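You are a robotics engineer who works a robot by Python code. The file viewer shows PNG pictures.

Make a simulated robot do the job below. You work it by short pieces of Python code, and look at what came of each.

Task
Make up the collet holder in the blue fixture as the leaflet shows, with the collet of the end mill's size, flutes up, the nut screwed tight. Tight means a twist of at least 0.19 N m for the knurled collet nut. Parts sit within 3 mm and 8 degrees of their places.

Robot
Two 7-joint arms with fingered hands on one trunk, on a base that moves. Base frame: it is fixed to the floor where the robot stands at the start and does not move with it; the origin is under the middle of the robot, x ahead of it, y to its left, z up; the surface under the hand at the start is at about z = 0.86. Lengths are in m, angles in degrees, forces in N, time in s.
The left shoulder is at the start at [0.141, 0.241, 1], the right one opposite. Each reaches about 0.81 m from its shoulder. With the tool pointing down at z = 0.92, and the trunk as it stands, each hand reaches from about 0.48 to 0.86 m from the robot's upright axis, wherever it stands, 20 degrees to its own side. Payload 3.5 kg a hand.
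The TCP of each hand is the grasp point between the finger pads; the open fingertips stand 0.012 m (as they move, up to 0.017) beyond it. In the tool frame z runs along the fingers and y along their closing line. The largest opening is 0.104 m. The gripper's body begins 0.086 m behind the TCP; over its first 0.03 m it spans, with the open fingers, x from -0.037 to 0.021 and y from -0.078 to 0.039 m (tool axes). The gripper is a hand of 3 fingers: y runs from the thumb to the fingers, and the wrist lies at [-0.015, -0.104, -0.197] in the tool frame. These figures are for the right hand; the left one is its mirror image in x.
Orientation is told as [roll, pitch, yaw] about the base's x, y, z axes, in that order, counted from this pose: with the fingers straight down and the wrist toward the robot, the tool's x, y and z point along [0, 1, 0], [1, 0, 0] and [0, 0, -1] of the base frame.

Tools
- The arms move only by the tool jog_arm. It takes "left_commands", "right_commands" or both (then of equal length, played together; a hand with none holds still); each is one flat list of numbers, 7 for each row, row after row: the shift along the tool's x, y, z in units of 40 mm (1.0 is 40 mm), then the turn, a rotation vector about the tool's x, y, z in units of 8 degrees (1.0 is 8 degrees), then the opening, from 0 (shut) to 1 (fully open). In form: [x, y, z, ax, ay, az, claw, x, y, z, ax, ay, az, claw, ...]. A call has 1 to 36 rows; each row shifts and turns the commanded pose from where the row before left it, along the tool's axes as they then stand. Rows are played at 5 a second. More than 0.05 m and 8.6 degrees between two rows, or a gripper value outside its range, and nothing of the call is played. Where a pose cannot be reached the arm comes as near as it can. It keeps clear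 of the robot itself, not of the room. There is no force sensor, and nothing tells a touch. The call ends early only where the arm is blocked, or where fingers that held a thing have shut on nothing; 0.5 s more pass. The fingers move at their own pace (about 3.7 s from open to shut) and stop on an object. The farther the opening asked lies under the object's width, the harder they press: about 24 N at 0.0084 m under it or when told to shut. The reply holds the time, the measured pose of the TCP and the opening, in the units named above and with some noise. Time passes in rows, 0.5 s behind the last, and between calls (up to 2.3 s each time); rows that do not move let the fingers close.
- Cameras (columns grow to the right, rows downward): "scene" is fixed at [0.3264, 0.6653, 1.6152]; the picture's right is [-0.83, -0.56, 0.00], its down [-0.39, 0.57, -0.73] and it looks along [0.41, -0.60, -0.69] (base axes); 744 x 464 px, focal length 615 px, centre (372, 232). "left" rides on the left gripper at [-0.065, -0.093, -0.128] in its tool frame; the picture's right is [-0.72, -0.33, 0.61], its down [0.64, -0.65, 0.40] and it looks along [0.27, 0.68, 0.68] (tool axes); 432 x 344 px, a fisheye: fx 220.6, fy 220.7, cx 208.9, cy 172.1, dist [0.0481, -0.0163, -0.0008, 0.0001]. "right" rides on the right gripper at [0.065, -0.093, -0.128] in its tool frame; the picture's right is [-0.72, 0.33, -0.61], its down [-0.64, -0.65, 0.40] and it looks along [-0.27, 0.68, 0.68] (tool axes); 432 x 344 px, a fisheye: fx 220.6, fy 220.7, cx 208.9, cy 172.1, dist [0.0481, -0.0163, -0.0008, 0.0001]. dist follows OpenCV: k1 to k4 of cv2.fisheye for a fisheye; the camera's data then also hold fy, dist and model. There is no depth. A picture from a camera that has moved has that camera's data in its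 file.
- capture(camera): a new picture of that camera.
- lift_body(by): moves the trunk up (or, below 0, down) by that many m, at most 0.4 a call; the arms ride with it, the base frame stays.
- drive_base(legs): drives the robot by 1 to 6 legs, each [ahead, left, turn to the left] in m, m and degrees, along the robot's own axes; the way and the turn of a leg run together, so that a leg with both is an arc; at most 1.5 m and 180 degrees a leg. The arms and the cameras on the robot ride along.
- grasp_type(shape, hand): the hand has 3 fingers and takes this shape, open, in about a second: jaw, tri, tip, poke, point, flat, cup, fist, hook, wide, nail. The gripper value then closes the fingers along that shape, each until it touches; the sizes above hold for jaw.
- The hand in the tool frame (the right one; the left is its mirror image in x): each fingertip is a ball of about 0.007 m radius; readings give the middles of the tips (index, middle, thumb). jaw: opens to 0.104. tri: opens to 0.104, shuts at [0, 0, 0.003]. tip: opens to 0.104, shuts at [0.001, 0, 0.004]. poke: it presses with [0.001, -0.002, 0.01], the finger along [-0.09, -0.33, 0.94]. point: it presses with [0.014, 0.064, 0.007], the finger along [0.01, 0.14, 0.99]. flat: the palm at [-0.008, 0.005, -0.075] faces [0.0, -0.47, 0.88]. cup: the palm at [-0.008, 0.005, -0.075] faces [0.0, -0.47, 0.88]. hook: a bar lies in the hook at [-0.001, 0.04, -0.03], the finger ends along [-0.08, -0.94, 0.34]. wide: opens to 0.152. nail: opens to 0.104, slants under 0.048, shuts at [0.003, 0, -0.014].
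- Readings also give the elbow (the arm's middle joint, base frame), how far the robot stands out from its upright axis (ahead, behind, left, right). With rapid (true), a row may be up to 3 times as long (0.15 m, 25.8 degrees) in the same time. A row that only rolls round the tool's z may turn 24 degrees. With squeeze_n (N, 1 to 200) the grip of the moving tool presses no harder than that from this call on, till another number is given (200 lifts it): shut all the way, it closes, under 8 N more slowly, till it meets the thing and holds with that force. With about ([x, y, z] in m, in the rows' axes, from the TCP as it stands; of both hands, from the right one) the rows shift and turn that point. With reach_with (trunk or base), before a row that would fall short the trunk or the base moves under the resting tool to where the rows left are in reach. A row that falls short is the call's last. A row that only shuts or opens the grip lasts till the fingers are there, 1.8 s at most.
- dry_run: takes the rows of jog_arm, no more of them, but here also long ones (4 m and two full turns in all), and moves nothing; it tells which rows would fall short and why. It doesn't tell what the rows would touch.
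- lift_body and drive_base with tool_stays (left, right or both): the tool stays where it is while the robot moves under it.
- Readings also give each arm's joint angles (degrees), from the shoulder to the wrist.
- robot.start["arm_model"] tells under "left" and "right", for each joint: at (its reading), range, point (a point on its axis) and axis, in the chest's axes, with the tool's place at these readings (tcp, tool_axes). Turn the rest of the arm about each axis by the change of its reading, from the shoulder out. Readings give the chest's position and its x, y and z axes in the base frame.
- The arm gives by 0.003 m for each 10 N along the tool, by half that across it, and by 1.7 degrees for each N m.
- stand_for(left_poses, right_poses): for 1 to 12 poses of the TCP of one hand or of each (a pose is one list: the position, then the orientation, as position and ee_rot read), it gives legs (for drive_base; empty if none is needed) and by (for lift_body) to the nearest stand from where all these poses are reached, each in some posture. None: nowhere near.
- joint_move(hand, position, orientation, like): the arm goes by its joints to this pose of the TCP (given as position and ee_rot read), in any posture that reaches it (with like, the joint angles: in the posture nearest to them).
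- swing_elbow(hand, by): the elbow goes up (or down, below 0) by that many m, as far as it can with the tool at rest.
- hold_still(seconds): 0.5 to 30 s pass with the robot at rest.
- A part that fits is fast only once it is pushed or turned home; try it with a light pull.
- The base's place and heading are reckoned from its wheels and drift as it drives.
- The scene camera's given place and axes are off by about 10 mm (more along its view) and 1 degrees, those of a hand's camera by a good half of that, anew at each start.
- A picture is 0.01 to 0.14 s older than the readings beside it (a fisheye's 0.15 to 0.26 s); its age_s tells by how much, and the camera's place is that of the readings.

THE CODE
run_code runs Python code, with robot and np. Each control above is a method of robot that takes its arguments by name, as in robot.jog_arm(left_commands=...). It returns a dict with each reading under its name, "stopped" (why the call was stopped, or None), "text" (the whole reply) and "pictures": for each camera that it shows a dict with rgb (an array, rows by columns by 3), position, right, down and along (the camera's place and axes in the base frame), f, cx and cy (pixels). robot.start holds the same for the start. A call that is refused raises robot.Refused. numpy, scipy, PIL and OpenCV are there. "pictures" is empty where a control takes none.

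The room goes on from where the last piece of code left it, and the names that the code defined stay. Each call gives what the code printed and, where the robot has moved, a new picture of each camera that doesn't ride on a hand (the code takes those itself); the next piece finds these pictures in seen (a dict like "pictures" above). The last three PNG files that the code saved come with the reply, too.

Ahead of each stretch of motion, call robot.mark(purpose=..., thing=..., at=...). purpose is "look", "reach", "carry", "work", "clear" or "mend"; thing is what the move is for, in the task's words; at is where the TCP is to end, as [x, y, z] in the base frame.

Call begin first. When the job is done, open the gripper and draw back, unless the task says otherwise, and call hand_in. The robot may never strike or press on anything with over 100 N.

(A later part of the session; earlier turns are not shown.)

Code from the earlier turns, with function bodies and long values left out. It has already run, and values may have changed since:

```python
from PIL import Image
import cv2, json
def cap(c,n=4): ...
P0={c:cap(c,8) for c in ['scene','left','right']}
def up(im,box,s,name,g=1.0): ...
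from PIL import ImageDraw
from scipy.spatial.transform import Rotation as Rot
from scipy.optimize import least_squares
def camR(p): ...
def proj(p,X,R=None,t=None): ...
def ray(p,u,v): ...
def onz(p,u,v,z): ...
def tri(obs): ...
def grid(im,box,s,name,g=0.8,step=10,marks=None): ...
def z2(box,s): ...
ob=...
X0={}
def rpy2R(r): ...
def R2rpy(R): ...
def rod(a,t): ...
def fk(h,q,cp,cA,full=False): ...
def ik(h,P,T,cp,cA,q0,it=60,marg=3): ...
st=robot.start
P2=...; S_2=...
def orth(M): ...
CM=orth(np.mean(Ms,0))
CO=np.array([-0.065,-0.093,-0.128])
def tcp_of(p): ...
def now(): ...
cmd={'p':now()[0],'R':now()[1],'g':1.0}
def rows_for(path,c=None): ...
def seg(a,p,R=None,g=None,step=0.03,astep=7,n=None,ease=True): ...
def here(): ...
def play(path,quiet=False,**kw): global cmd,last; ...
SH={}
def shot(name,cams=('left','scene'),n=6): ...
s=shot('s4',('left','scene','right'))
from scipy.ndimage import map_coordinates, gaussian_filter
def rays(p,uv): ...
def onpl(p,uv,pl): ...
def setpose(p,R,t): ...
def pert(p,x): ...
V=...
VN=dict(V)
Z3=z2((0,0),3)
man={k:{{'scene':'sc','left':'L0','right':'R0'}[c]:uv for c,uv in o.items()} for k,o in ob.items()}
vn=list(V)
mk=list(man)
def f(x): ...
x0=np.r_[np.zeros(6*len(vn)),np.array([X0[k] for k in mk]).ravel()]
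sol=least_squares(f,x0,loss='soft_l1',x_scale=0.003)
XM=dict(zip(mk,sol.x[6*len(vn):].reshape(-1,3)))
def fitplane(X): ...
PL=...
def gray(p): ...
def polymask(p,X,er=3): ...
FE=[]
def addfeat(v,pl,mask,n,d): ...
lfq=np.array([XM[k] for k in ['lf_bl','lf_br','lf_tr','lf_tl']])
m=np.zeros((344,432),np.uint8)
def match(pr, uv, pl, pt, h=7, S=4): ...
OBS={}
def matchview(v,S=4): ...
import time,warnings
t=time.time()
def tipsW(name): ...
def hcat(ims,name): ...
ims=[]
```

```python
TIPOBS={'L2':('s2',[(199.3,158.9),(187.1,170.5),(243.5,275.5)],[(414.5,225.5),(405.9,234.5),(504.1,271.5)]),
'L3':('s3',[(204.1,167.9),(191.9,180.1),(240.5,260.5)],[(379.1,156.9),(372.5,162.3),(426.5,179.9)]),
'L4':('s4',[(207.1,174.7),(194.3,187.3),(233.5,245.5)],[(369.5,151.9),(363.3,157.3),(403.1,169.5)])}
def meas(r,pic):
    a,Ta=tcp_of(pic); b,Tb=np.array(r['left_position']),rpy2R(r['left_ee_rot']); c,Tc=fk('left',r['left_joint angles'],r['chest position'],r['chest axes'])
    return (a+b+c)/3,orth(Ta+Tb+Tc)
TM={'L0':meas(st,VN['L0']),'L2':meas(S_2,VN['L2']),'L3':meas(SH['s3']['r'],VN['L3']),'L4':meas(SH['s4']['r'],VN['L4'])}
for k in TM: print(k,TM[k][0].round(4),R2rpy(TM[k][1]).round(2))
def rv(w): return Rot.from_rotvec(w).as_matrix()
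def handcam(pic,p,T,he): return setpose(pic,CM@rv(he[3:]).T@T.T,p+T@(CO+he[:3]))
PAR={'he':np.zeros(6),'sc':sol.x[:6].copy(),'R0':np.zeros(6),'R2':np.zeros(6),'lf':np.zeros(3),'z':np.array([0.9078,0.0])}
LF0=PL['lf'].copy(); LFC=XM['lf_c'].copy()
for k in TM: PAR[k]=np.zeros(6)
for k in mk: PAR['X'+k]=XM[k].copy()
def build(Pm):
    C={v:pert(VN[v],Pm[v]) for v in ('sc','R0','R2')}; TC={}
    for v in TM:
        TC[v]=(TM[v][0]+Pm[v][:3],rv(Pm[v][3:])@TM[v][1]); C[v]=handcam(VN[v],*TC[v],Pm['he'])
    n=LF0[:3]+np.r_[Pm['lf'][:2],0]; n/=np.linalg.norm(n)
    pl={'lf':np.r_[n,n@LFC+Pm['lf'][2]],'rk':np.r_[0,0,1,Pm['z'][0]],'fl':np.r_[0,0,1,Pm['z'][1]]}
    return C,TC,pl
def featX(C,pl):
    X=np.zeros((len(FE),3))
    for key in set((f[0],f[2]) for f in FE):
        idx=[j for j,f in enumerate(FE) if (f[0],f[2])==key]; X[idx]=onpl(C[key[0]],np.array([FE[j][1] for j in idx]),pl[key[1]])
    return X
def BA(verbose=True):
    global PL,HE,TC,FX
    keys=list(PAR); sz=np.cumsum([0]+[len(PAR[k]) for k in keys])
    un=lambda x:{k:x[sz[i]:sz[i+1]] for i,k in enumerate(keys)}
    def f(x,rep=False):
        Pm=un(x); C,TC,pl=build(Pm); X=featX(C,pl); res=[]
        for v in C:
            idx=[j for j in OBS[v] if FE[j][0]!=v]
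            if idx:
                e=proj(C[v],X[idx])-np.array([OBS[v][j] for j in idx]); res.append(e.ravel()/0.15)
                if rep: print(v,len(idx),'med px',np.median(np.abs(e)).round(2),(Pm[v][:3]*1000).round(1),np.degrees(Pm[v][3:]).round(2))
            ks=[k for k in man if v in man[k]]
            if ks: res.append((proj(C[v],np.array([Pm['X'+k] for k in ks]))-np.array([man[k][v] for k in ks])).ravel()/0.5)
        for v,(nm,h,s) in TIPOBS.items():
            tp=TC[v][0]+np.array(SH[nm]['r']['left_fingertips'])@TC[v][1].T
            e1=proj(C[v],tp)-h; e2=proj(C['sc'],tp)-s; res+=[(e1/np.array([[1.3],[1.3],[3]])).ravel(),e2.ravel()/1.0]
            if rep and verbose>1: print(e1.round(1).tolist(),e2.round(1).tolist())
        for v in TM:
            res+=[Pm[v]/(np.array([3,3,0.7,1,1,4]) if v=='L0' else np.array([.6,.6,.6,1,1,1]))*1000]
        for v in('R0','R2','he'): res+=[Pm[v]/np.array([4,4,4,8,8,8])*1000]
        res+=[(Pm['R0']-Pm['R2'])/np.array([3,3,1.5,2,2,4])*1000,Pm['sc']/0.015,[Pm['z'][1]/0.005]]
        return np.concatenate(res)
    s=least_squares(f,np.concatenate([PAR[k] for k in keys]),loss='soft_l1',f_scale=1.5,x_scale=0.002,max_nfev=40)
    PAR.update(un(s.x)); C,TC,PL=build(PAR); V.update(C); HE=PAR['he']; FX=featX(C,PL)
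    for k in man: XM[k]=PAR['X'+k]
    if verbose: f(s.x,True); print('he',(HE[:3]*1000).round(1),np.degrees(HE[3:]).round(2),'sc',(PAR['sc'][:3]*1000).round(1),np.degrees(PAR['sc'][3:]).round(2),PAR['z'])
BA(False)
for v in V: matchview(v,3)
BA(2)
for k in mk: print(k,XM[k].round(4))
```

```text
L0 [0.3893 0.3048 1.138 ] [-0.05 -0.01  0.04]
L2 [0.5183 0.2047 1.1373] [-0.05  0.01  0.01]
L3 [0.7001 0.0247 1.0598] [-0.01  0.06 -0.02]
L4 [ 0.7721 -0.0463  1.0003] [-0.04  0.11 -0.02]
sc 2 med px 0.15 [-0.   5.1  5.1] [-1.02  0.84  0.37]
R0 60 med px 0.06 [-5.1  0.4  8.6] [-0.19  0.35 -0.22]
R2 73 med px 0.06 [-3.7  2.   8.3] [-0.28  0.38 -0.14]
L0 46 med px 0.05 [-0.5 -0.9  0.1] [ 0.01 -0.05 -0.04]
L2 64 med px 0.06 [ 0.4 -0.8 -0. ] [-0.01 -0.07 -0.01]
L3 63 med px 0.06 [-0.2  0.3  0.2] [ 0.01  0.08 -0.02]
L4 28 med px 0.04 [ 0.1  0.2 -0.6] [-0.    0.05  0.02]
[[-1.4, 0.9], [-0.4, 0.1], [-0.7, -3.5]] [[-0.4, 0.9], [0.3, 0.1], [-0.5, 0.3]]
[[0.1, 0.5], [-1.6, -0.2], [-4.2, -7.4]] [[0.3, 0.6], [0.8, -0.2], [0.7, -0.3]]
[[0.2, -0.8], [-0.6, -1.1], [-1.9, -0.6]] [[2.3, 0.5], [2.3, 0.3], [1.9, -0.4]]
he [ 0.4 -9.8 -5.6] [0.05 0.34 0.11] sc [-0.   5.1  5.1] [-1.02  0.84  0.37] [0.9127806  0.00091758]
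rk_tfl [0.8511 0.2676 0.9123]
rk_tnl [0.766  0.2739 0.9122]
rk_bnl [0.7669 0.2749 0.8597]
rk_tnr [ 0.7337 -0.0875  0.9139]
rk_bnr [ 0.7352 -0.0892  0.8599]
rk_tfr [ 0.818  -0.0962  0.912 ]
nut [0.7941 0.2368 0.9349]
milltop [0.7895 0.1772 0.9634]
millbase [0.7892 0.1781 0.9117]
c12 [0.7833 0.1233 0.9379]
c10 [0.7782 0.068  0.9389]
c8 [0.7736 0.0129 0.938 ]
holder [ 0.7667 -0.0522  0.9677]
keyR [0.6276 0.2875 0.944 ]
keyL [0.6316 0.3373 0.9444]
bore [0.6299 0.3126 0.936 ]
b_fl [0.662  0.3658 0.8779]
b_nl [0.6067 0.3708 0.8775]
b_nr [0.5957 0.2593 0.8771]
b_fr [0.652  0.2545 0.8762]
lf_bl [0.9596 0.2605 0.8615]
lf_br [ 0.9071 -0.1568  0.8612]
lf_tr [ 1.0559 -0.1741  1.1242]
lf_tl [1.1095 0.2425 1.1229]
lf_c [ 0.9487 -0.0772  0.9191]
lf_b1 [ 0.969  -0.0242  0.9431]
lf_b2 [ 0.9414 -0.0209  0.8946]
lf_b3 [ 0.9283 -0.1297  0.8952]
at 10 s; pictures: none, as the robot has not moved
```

```python
TIPOBS['L4']=('s4',TIPOBS['L4'][1],[(371.5,151.9),(365.3,157.3),(405.1,169.5)])
BA(2)
for k in ['holder','c10','milltop','millbase','nut','bore','keyL','keyR','rk_bnl','rk_bnr']: print(k,XM[k].round(4))
def planeview(p,c,ex,ey,hx,hy,s=8,g=0.6,circ=(),gr=10,lines=()):
    xs=(np.arange(int(2*hx*s))+0.5)/s-hx; ys=(np.arange(int(2*hy*s))+0.5)/s-hy; gx,gy=np.meshgrid(xs,ys)
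    X=np.array(c)+gx.reshape(-1,1)*np.array(ex)/1000+gy.reshape(-1,1)*np.array(ey)/1000
    uv=proj(p,X).astype(np.float32).reshape(len(ys),len(xs),2)
    a=cv2.remap(p['rgb'].astype(np.float32),uv[...,0],uv[...,1],cv2.INTER_CUBIC)
    I=Image.fromarray((255*(np.clip(a,0,255)/255)**g).astype(np.uint8)); D=ImageDraw.Draw(I)
    for x in range(-int(hx//gr)*gr,int(hx)+1,gr):
        D.text(((x+hx)*s+2,2),str(x),fill=(255,255,0))
        for y in range(-int(hy//gr)*gr,int(hy)+1,gr):
            X_,Y_=(x+hx)*s,(y+hy)*s; D.ellipse([X_-1,Y_-1,X_+1,Y_+1],fill=(255,0,0) if x==0 else (0,255,0))
    for y in range(-int(hy//gr)*gr,int(hy)+1,gr): D.text((2,(y+hy)*s-5),str(-y),fill=(255,255,0))
    for r_ in circ:
        for t in np.radians(np.arange(0,360,5)): D.point([((hx+r_*np.cos(t))*s+i,(hy+r_*np.sin(t))*s+j) for i in(-1,0) for j in(-1,0)],fill=(255,0,255))
    for x in lines:
        for y in range(0,I.height,6): D.point([((x+hx)*s,y),((x+hx)*s,y+1)],fill=(255,0,255))
    return I
def top(p,c,h=30,**k): return planeview(p,c,[0,-1,0],[-1,0,0],h,h,**k)   # up=+x, left=+y
def side(p,c,hx=30,hy=40,ax=(0,0,1),**k):
    ax=np.array(ax,float); d=np.array(c)-p['position']; e=np.cross(d,ax); e/=np.linalg.norm(e); print('side right =',e.round(3),'elev',np.degrees(np.arcsin(-d@ax/np.linalg.norm(d))).round(1),'dist',np.linalg.norm(d).round(3))
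    return planeview(p,c,e,-ax,hx,hy,**k)
H0=XM['holder'].copy()
hcat([top(V[v],H0,circ=(16,)) for v in('L4','L3','sc')],'a.png')
hcat([side(V[v],np.r_[H0[:2],0.94],30,65) for v in('L4','L3','sc')],'b.png')
hcat([top(V[v],XM['bore'],40,s=6,circ=(16,35)) for v in('L0','L2','sc')],'c.png')
```

```text
sc 2 med px 0.14 [0.1 5.2 4.8] [-1.01  0.82  0.38]
R0 60 med px 0.06 [-4.8  0.5  8.3] [-0.19  0.33 -0.21]
R2 73 med px 0.06 [-3.4  2.2  8.1] [-0.29  0.37 -0.14]
L0 46 med px 0.05 [-0.6 -0.9  0.1] [ 0.01 -0.05 -0.04]
L2 64 med px 0.06 [ 0.4 -0.8 -0.1] [-0.01 -0.07 -0.01]
L3 63 med px 0.06 [-0.2  0.4  0.2] [ 0.01  0.07 -0.02]
L4 28 med px 0.04 [ 0.   0.2 -0.5] [-0.    0.05  0.03]
[[-1.3, 0.9], [-0.4, 0.2], [-0.4, -3.1]] [[-0.1, 0.9], [0.6, -0.0], [-0.1, 0.3]]
[[0.2, 0.6], [-1.5, -0.1], [-3.9, -7.0]] [[0.6, 0.5], [1.1, -0.2], [1.0, -0.4]]
[[0.4, -0.7], [-0.5, -0.9], [-1.6, -0.3]] [[0.6, 0.5], [0.5, 0.3], [0.2, -0.5]]
he [ 0.5 -9.4 -5.3] [0.04 0.35 0.11] sc [0.1 5.2 4.8] [-1.01  0.82  0.38] [9.12618702e-01 5.60287157e-04]
holder [ 0.7671 -0.052   0.9675]
c10 [0.7787 0.0681 0.9387]
milltop [0.7899 0.1773 0.9632]
millbase [0.7896 0.1782 0.9116]
nut [0.7945 0.237  0.9347]
bore [0.6303 0.3127 0.9359]
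keyL [0.6319 0.3374 0.9442]
keyR [0.628  0.2877 0.9438]
rk_bnl [0.7674 0.2751 0.8595]
rk_bnr [ 0.7357 -0.089   0.8597]
side right = [ 0.516 -0.856  0.   ] elev 59.6 dist 0.224
side right = [-0.074 -0.997  0.   ] elev 56.2 dist 0.305
side right = [-0.854 -0.521  0.   ] elev 38.8 dist 1.086
at 10 s; pictures: a.png, b.png, c.png
```

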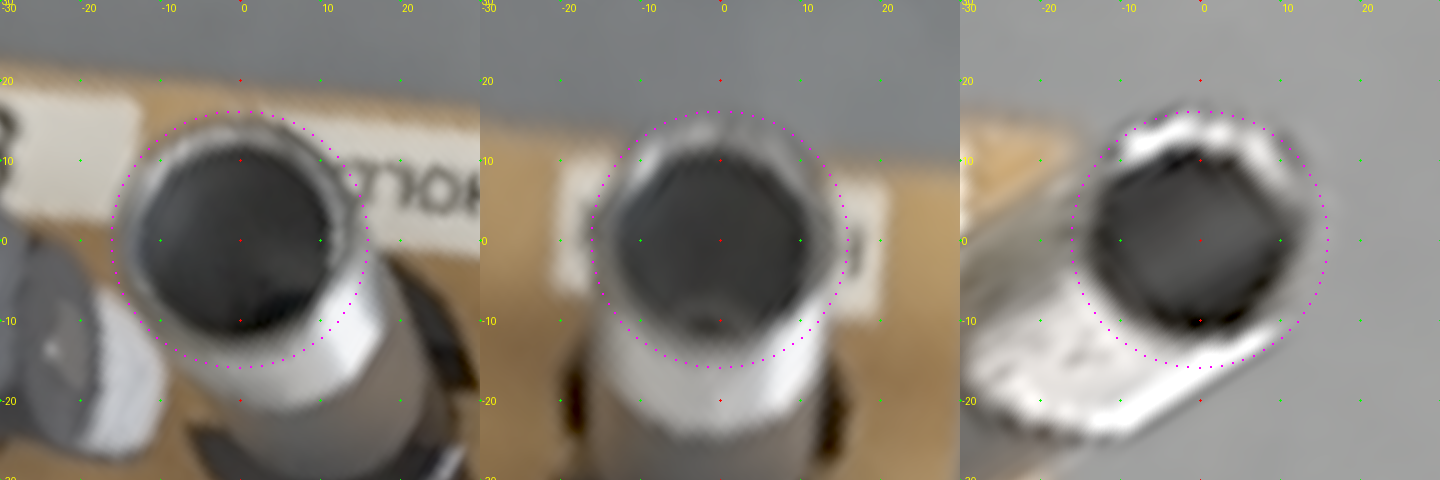

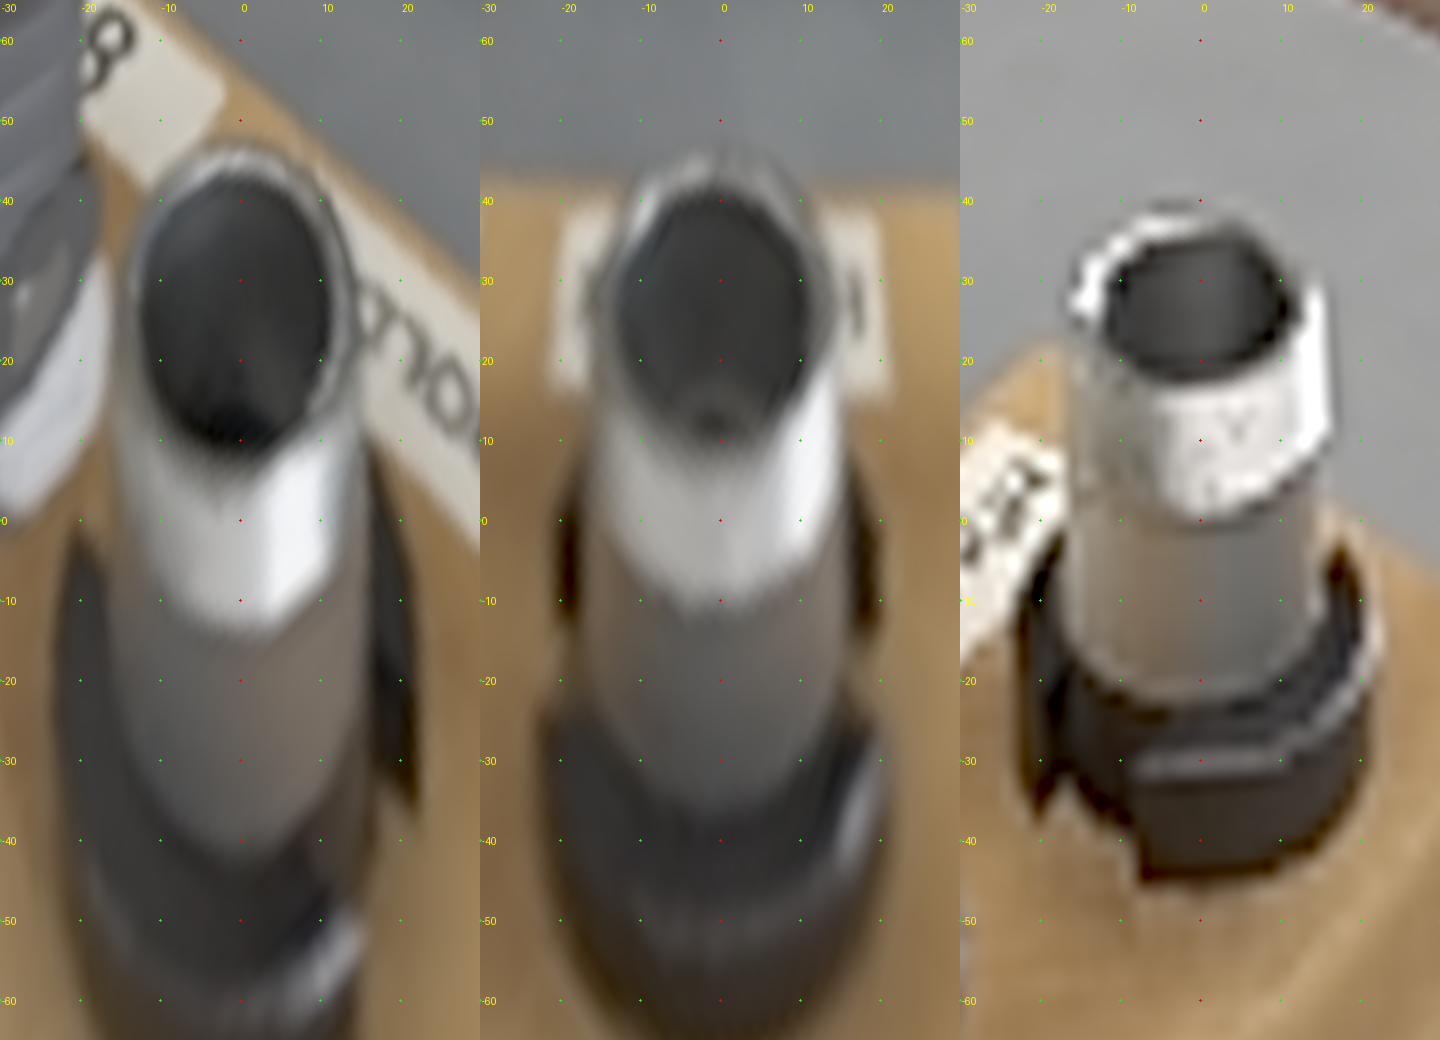

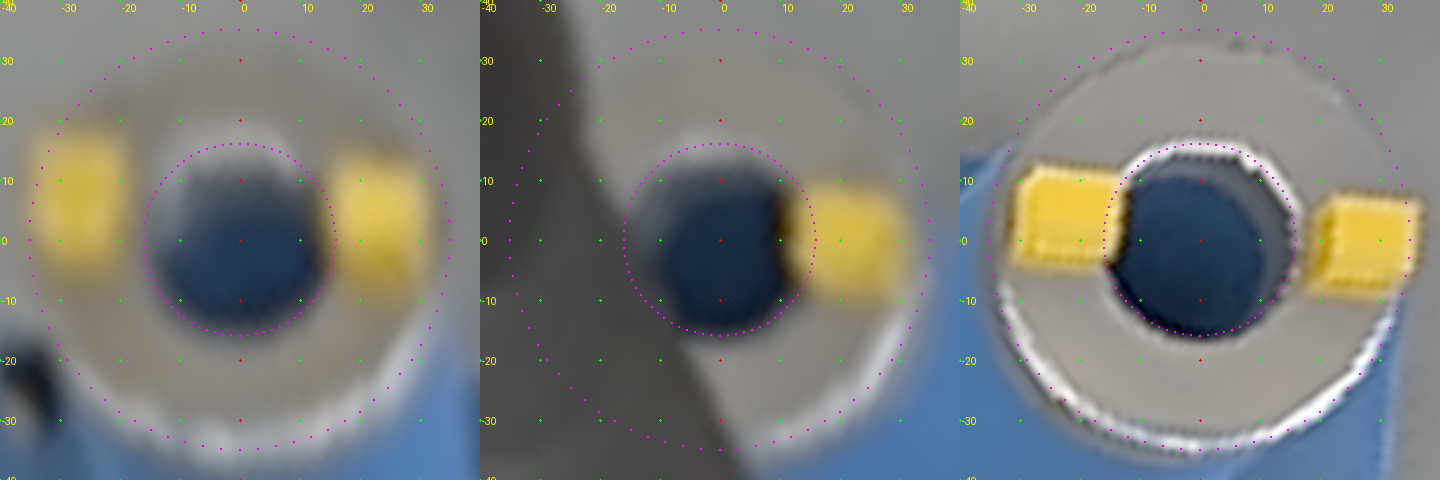

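```python
H0=np.array([0.767,-0.0512,0.967])
hcat([top(V[v],np.r_[H0[:2],0.929],circ=(16,23),g=0.5) for v in('L4','L3','sc')],'a.png')
hcat([top(V[v],np.r_[H0[:2],0.9125],circ=(16,23),g=0.5) for v in('L4','L3','sc')],'b.png')
n=PL['lf'][:3]; ex=np.cross([0,0,1],n); ex/=np.linalg.norm(ex); ey=np.cross(ex,n)
c=(XM['lf_bl']+XM['lf_tr'])/2
hcat([planeview(V['sc'],c-ex*0.07,ex,ey,140,140,s=3.5,g=1,gr=1000),planeview(V['L4'],c+ex*0.1,ex,ey,110,140,s=3.5,g=1,gr=1000)],'c.png')
```

```text
at 10 s; pictures: a.png, b.png, c.png
```

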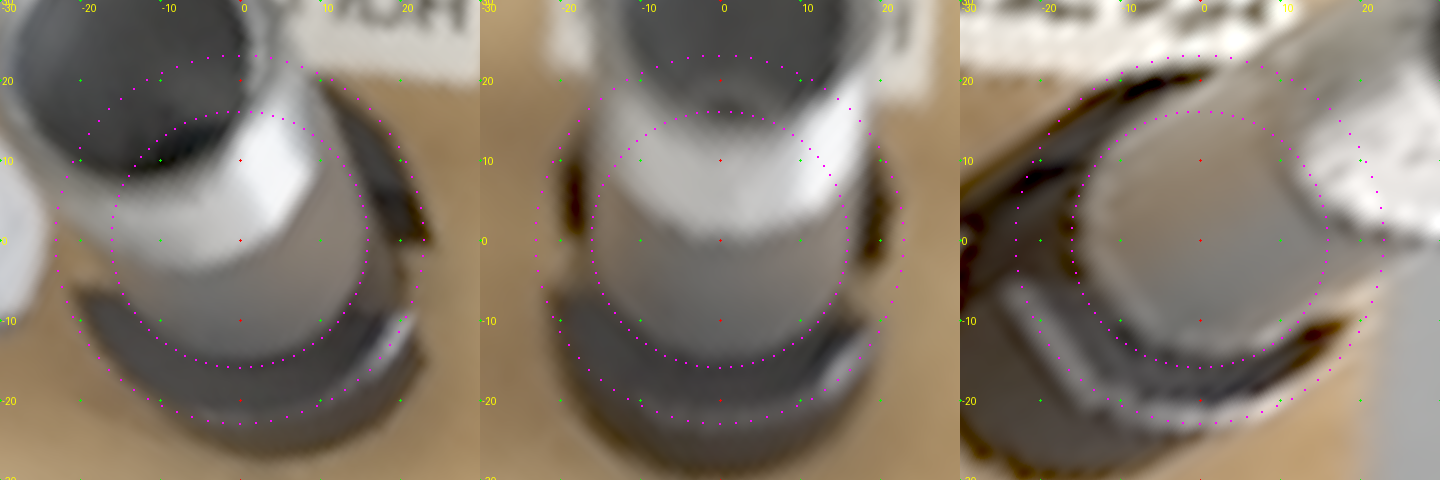

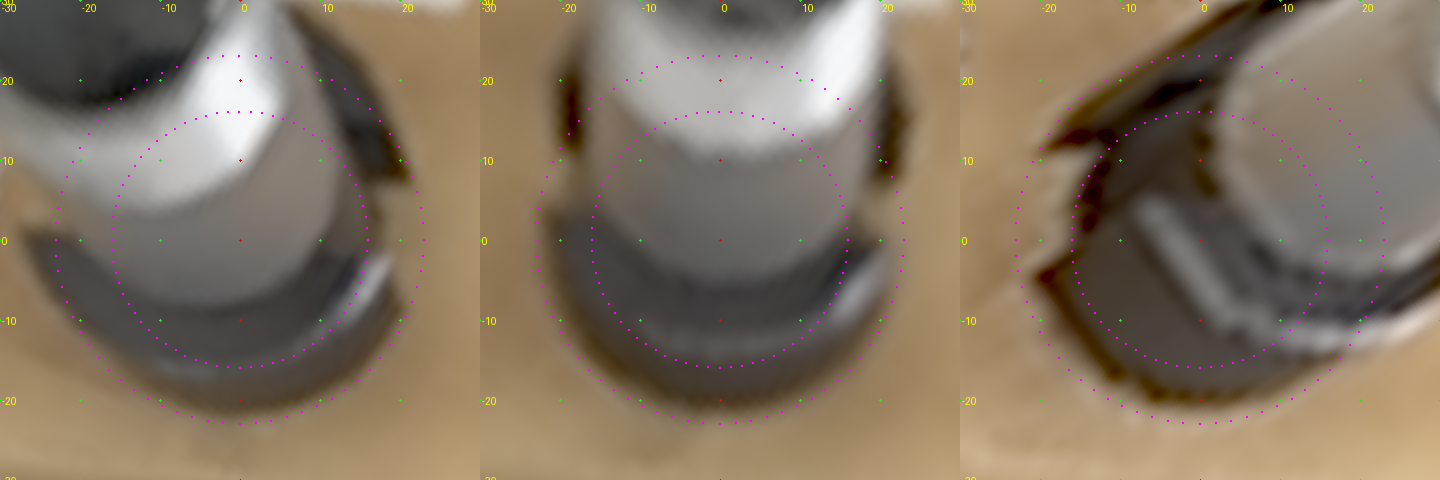

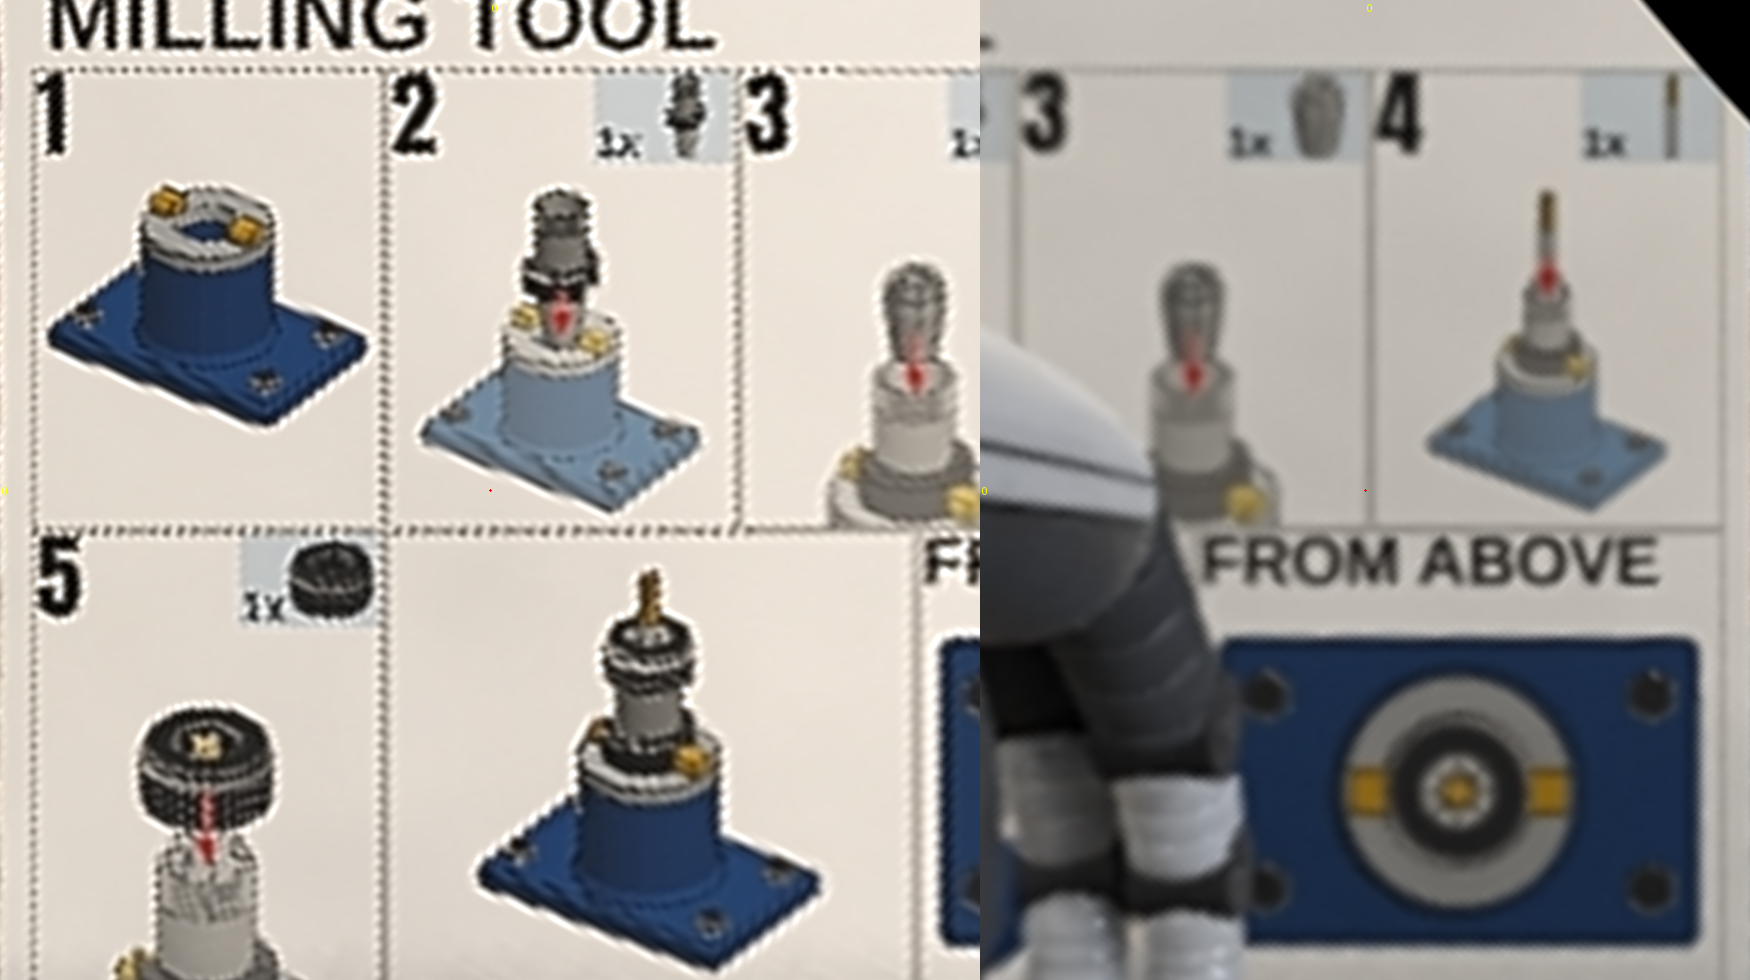

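```python
def locate(name,pr=True):
    # true TCP pose of a shot from the leaflet, labels and floor
    s=SH[name]; p,T=meas(s['r'],s['left']); v=name
    VN[v]=s['left']; V[v]=handcam(s['left'],p,T,HE); o=matchview(v,3); idx=list(o)
    uv=np.array([o[j] for j in idx]).reshape(-1,2)
    def f(x):
        c=handcam(s['left'],p+x[:3],rv(x[3:])@T,HE)
        return np.r_[((proj(c,FX[idx])-uv).ravel()/0.12 if idx else []),x/np.array([.7,.7,.7,1,1,1])*1000]
    so=least_squares(f,np.zeros(6),loss='soft_l1',x_scale=0.001); x=so.x
    s['p'],s['T']=p+x[:3],rv(x[3:])@T; V[v]=s['L']=handcam(s['left'],s['p'],s['T'],HE)
    if 'scene' in s: s['S']=setpose(s['scene'],camR(V['sc']),V['sc']['position'])
    if pr: print(name,'n',len(idx),'true',s['p'].round(4),R2rpy(s['T']).round(2),'minus meas',(x[:3]*1000).round(1),'minus cmd',((s['p']-cmd['p'])*1000).round(1))
    return s
def look(name,**k): shot(name,**k); return locate(name)
RD=rpy2R([0,0,0])
r=play(seg(here(),[0.7656,-0.053,0.950],RD,0.45,step=0.02))
s=look('s5'); up(s['left']['rgb'],(130,120,330,300),6,'a.png',0.7)
hcat([top(s['L'],H0,40,circ=(16,)),top(s['S'],H0,40,circ=(16,))],'b.png')
```

```text
t 11.0 cmd [ 0.7656 -0.053   0.95  ] [0. 0. 0.] cam [ 0.7682 -0.0531  0.9499] [-0.13 -0.03 -0.  ] read [0.7665, -0.0527, 0.9505] [0.0, 0.0, 0.0]
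 gap 0.0467 [[-0.0064, 0.0306, 0.004], [0.0108, 0.0316, 0.0037], [-0.0007, -0.0306, 0.0031]] q [99.7, 12.8, -105.5, 72.4, 60.8, -60.5, 72.2] chest [0.1756, -0.1003, 1.2064]
s5 n 58 true [ 0.7671 -0.0533  0.9503] [-0.05 -0.07 -0.01] minus meas [ 0.  -0.8  0.2] minus cmd [ 1.5 -0.3  0.3]
at 11 s; pictures: scene, a.png, b.png
```

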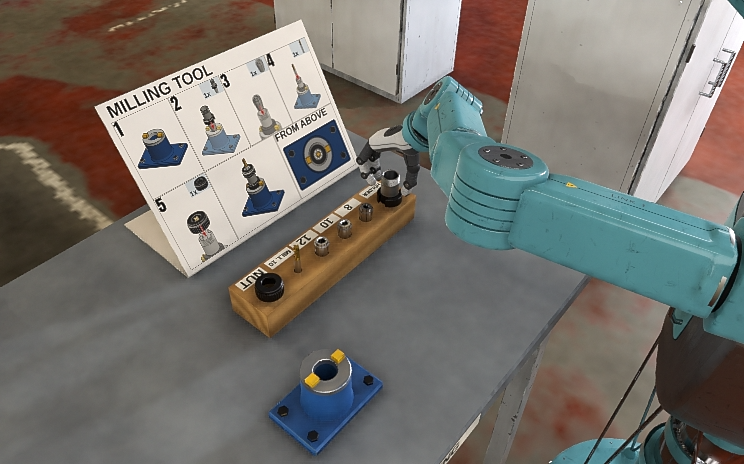

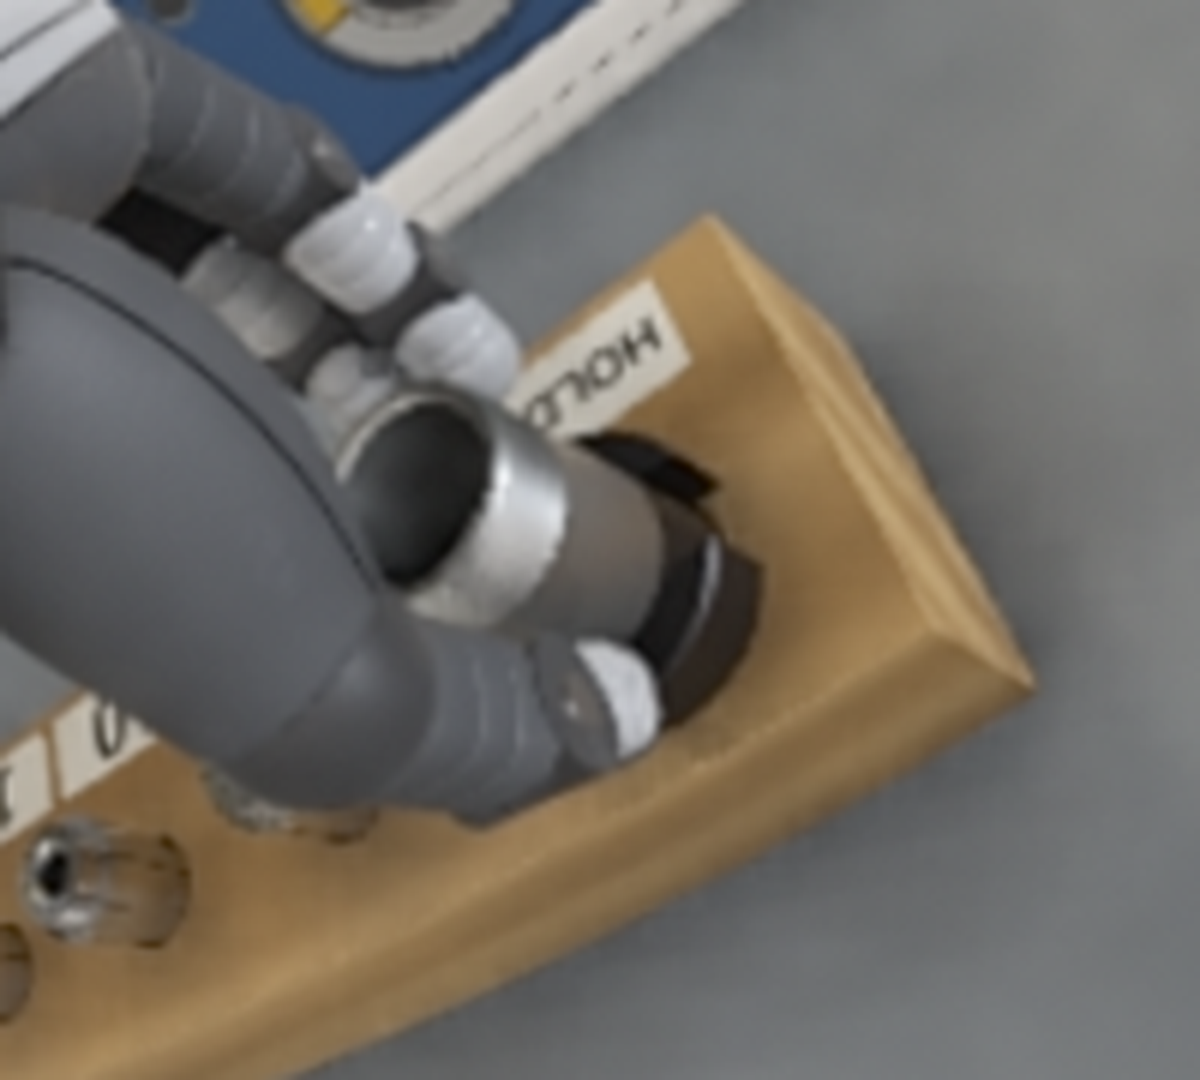

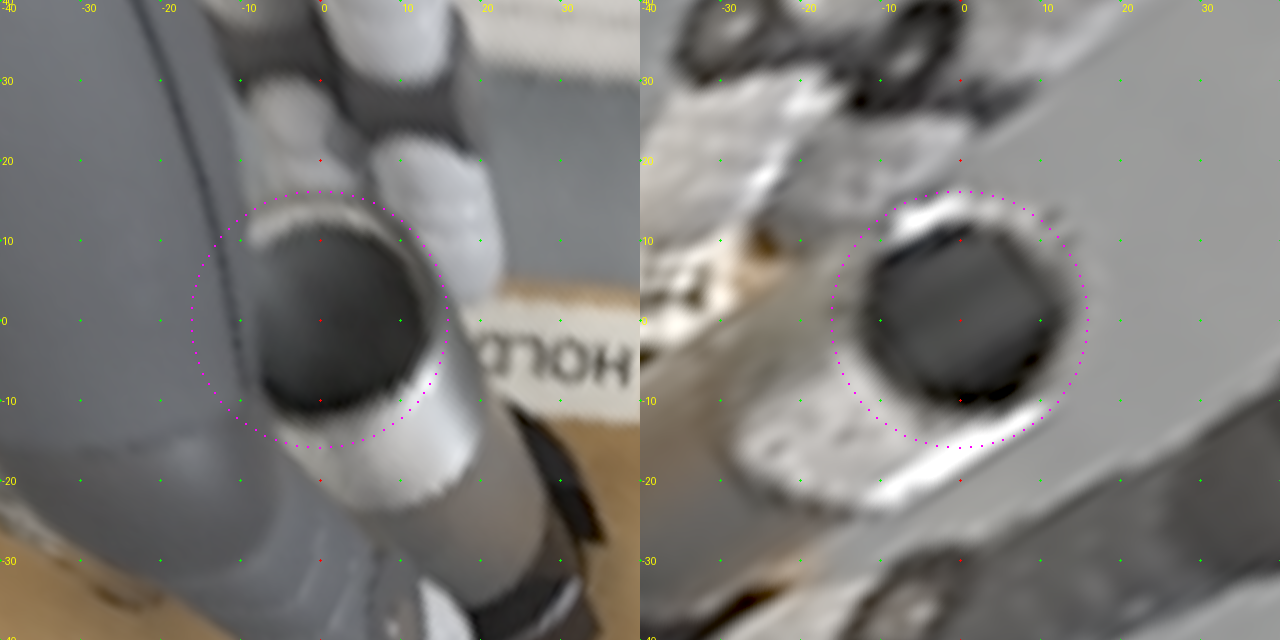

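```python
pg=cmd['p']+[-0.0007,0.0007,0]
r=play([(pg,RD,0.40),(pg,RD,0.0)])
s=look('s6'); hcat([up(SH[k]['left']['rgb'],(160,140,280,270),6,None,0.7) for k in('s5','s6')],'a.png')
hcat([side(s[k],np.r_[H0[:2],0.94],40,55,lines=(-16,16)) for k in 'LS'],'b.png')
```

```text
t 12.9 cmd [ 0.7649 -0.0523  0.95  ] [0. 0. 0.] cam [ 0.7659 -0.052   0.9493] [-0.11 -0.02 -0.07] read [0.765, -0.0521, 0.9494] [0.0, 0.0, -0.1]
 gap 0.0255 [[-0.0052, 0.0199, 0.0045], [0.0103, 0.0186, 0.0032], [0.0002, -0.0186, 0.0017]] q [99.7, 13.0, -105.5, 72.8, 60.7, -60.5, 72.4] chest [0.1756, -0.1003, 1.2064]
s6 n 58 true [ 0.7659 -0.0523  0.9487] [-0.08 -0.06 -0.03] minus meas [ 0.5 -0.4 -0.7] minus cmd [ 1.   0.  -1.3]
side right = [ 0.533 -0.846  0.   ] elev 49.2 dist 0.188
side right = [-0.854 -0.521  0.   ] elev 38.8 dist 1.085
at 13 s; pictures: scene, a.png, b.png
```

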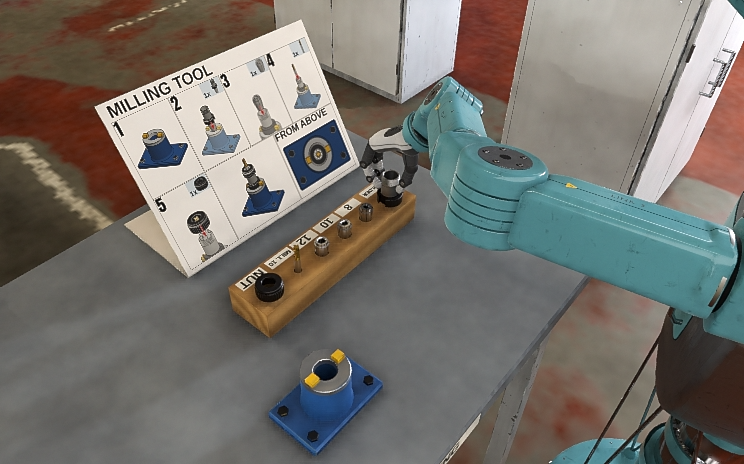

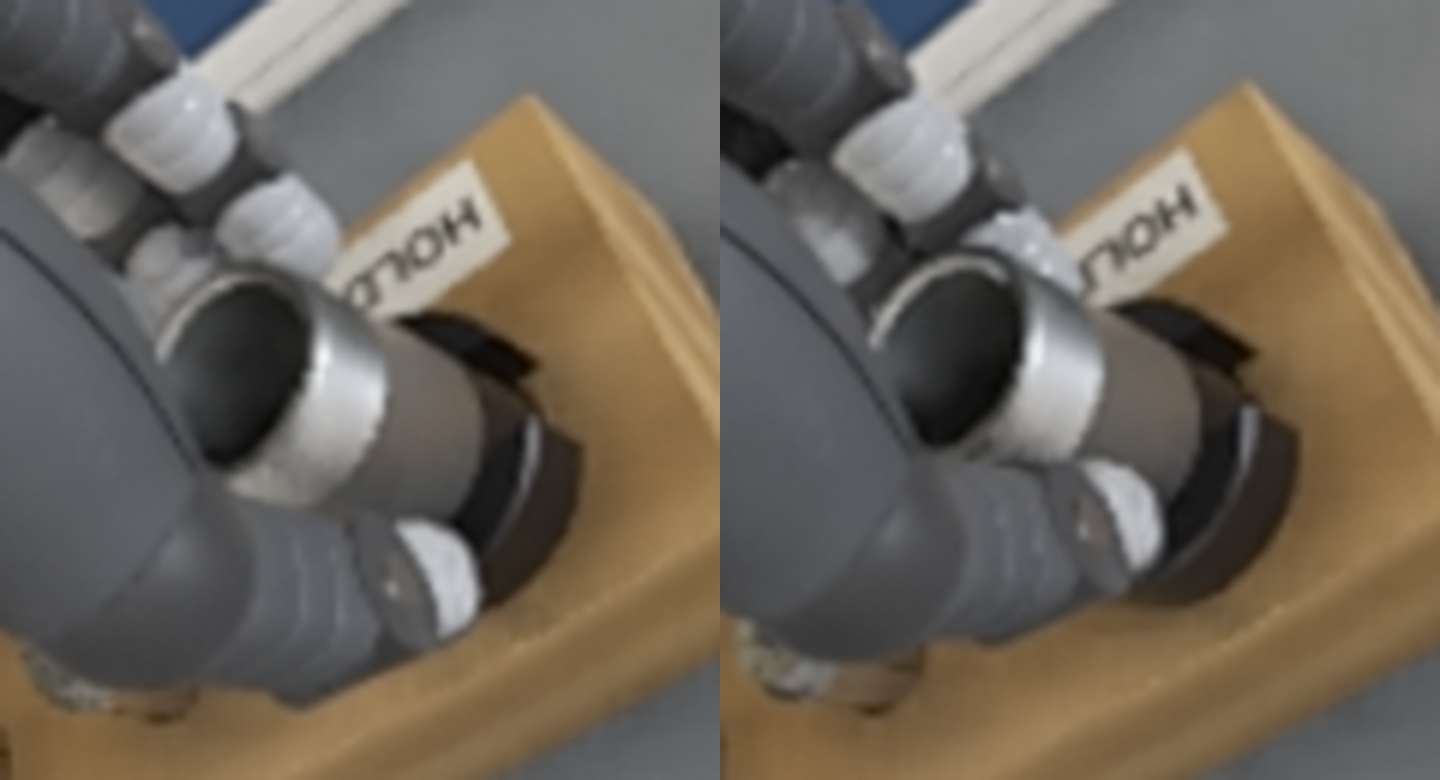

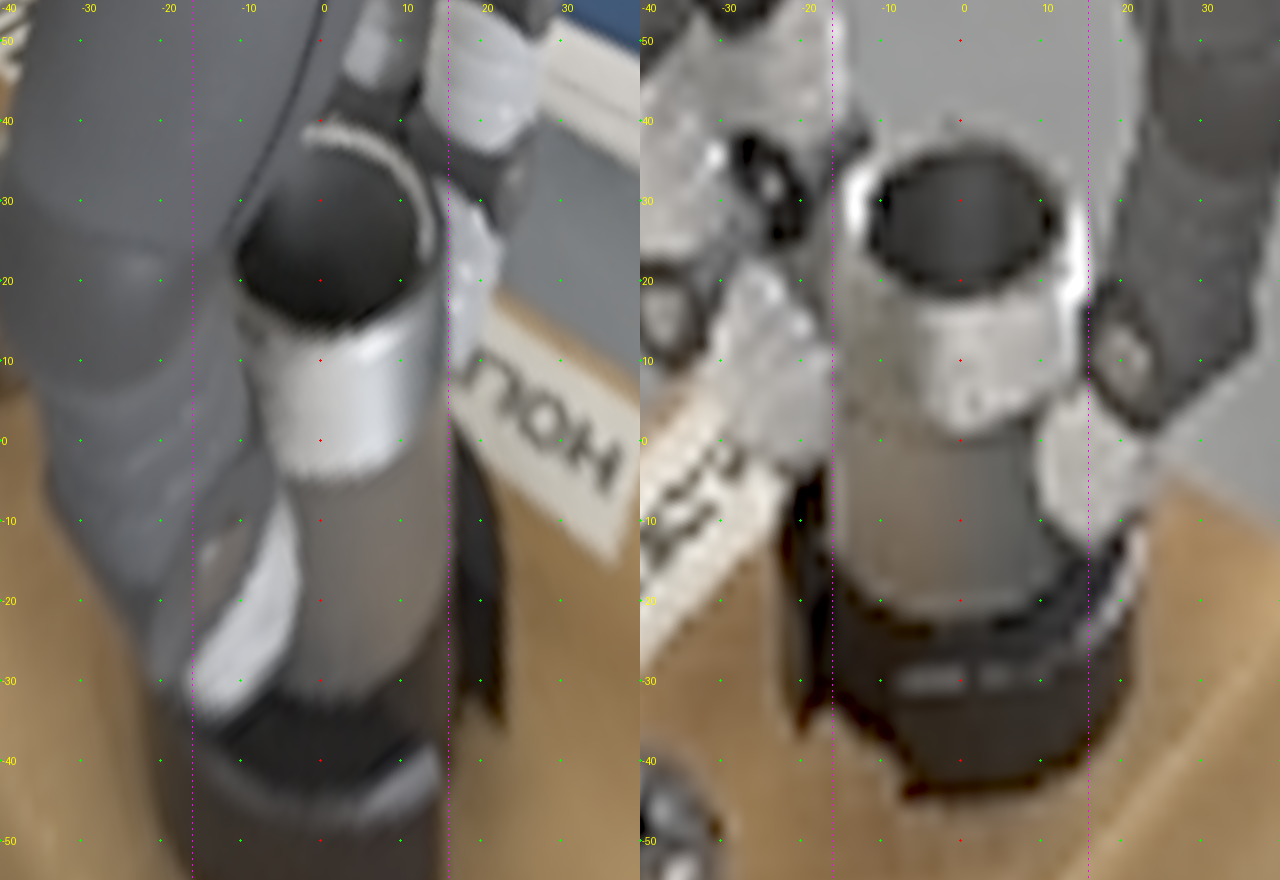

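```python
robot.mark(purpose='carry',thing='collet holder',at=[0.629,0.312,0.974])
r=play(seg(here(),cmd['p']+[0,0,0.095],n=9))
s=look('s7'); hcat([up(SH[k]['left']['rgb'],(160,140,300,270),6,None,0.7) for k in('s6','s7')],'a.png')
hin=SH['s6']['T'].T@(np.r_[H0[:2],0.9125]-SH['s6']['p']); print(hin)
c=s['p']+s['T']@hin
hcat([side(s[k],c,40,75,s=6,lines=(-16,16)) for k in 'LS'],'b.png')
```

```text
t 15.2 cmd [ 0.7649 -0.0523  1.045 ] [0. 0. 0.] cam [ 0.7667 -0.0525  1.0452] [-0.1   0.03 -0.  ] read [0.7662, -0.0517, 1.0456] [0.0, 0.0, -0.1]
 gap 0.0234 [[-0.0048, 0.0197, 0.0037], [0.0103, 0.0186, 0.0032], [0.0002, -0.0186, 0.0017]] q [108.2, 13.8, -100.5, 73.3, 69.1, -67.7, 66.0] chest [0.1748, -0.1007, 1.2078]
s7 n 50 true [ 0.7665 -0.0528  1.0444] [-0.1  -0.02 -0.05] minus meas [ 0.5 -0.5 -1. ] minus cmd [ 1.6 -0.5 -0.6]
[0.00114731 0.00102619 0.03619749]
side right = [ 0.533 -0.846  0.   ] elev 54.2 dist 0.209
side right = [-0.853 -0.521  0.   ] elev 35.9 dist 1.044
at 15 s; pictures: scene, a.png, b.png
```

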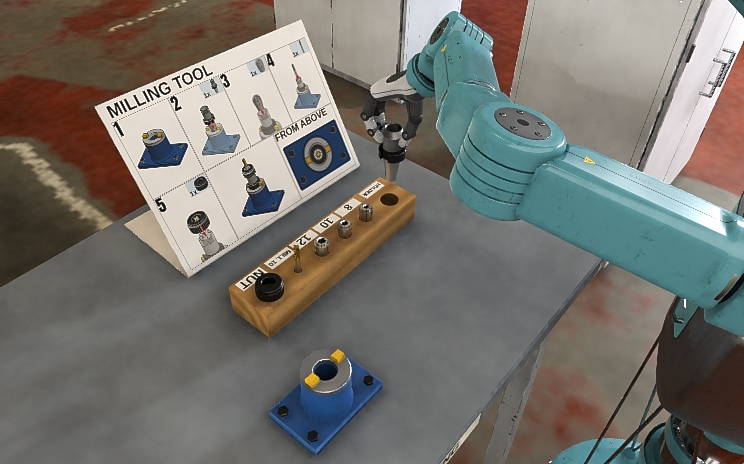

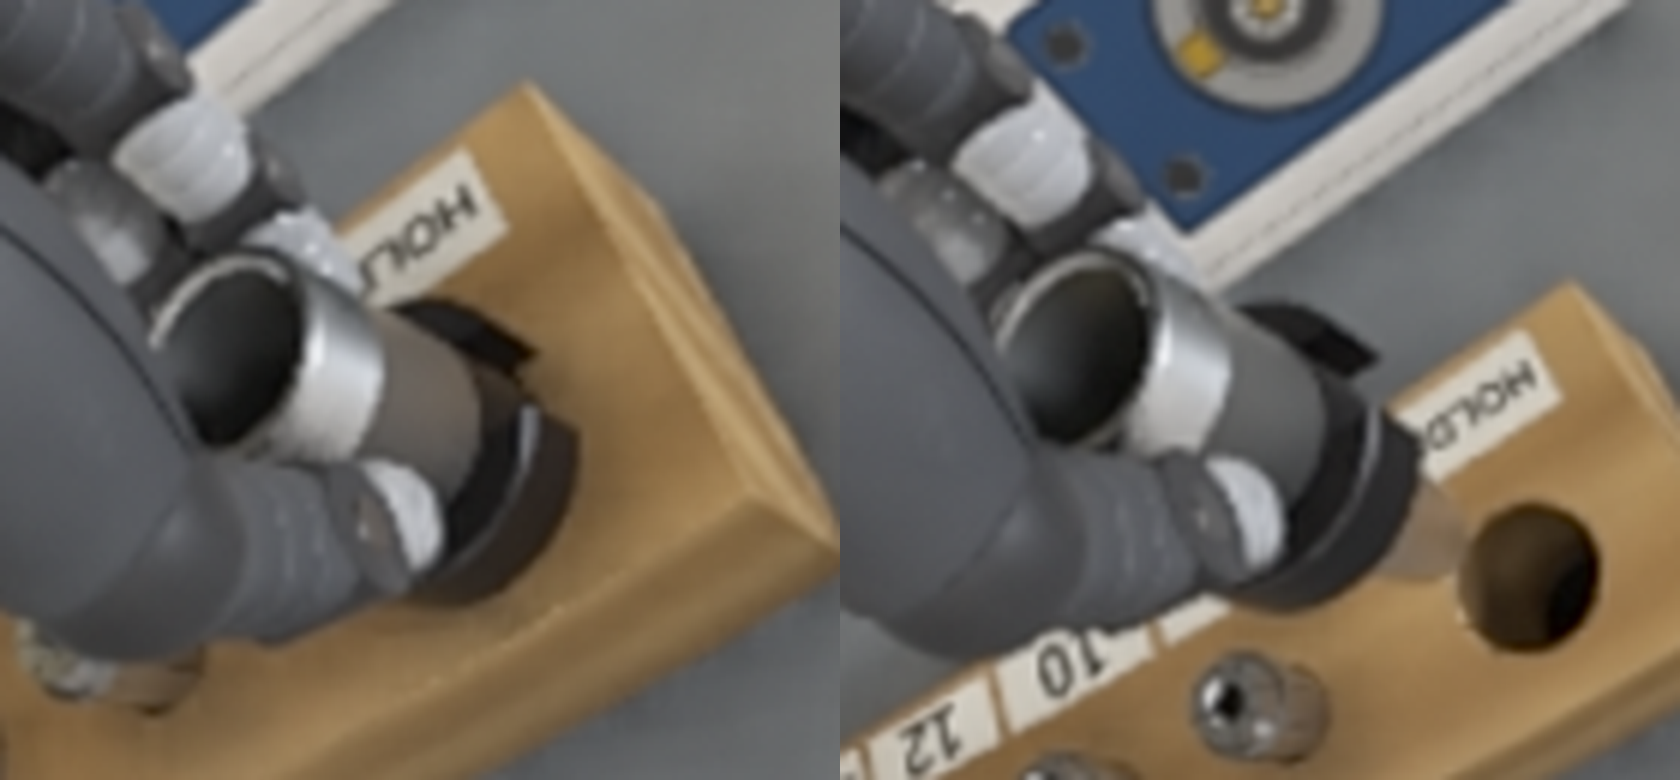

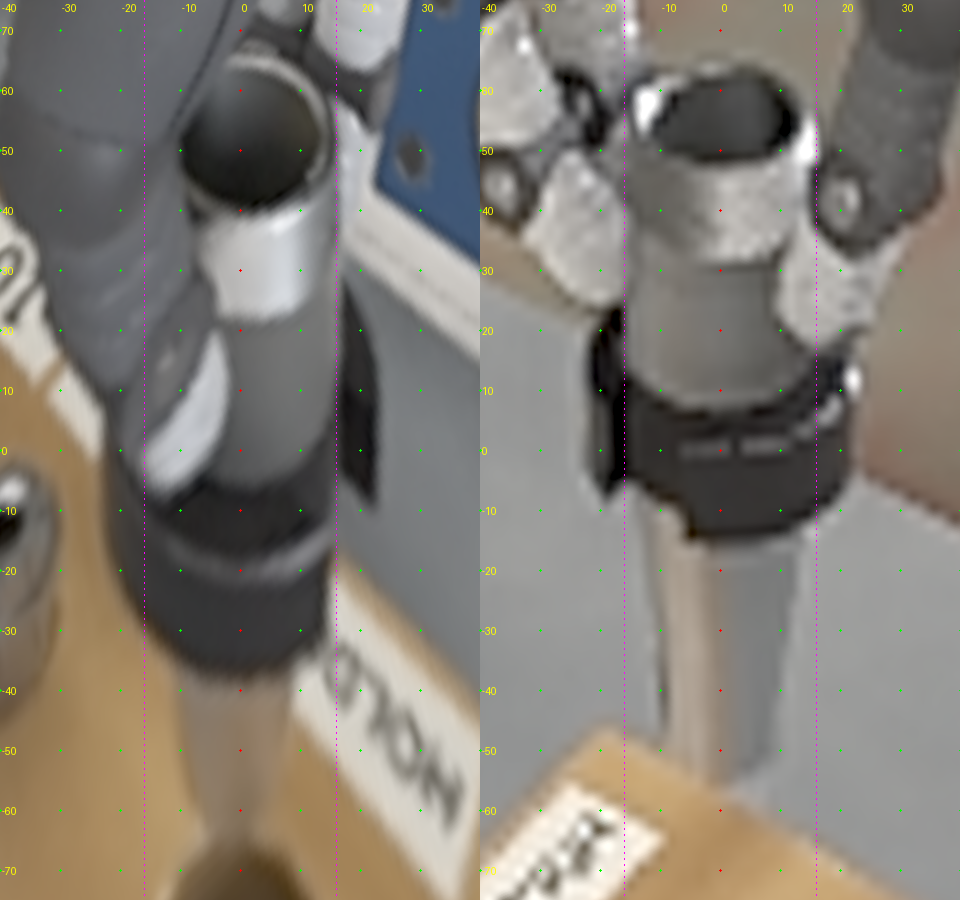

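```python
r=play(seg(here(),[0.6283,0.312,1.042],step=0.04))
s=look('s8'); up(s['left']['rgb'],None,3,'a.png',0.7)
c=s['p']+s['T']@hin
hcat([side(s[k],c-[0,0,0.02],45,90,s=6,lines=(-16,16)) for k in 'LS'],'b.png')
F0=XM['bore'].copy(); print(c,F0)
hcat([top(s[k],F0,45,circ=(16,34)) for k in 'LS'],'c.png')
```

```text
t 18.6 cmd [0.6283 0.312  1.042 ] [0. 0. 0.] cam [0.6315 0.3126 1.042 ] [-0.19  0.08  0.01] read [0.6289, 0.3126, 1.0413] [-0.1, 0.0, -0.1]
 gap 0.0229 [[-0.0068, 0.0182, 0.004], [0.0114, 0.0172, 0.0032], [0.0007, -0.0186, 0.0022]] q [112.2, 81.6, -99.9, 109.9, 74.9, -61.6, 32.5] chest [0.1748, -0.0999, 1.2088]
s8 n 31 true [0.6299 0.3115 1.0428] [-0.16 -0.02 -0.06] minus meas [ 0.3 -1.3  0.6] minus cmd [ 1.6 -0.5  0.8]
side right = [ 0.532 -0.847  0.   ] elev 57.2 dist 0.226
side right = [-0.762 -0.648  0.   ] elev 53.4 dist 0.789
[0.63098608 0.31253106 1.00659812] [0.63028809 0.31270915 0.93587808]
at 19 s; pictures: scene, a.png, b.png, c.png
```

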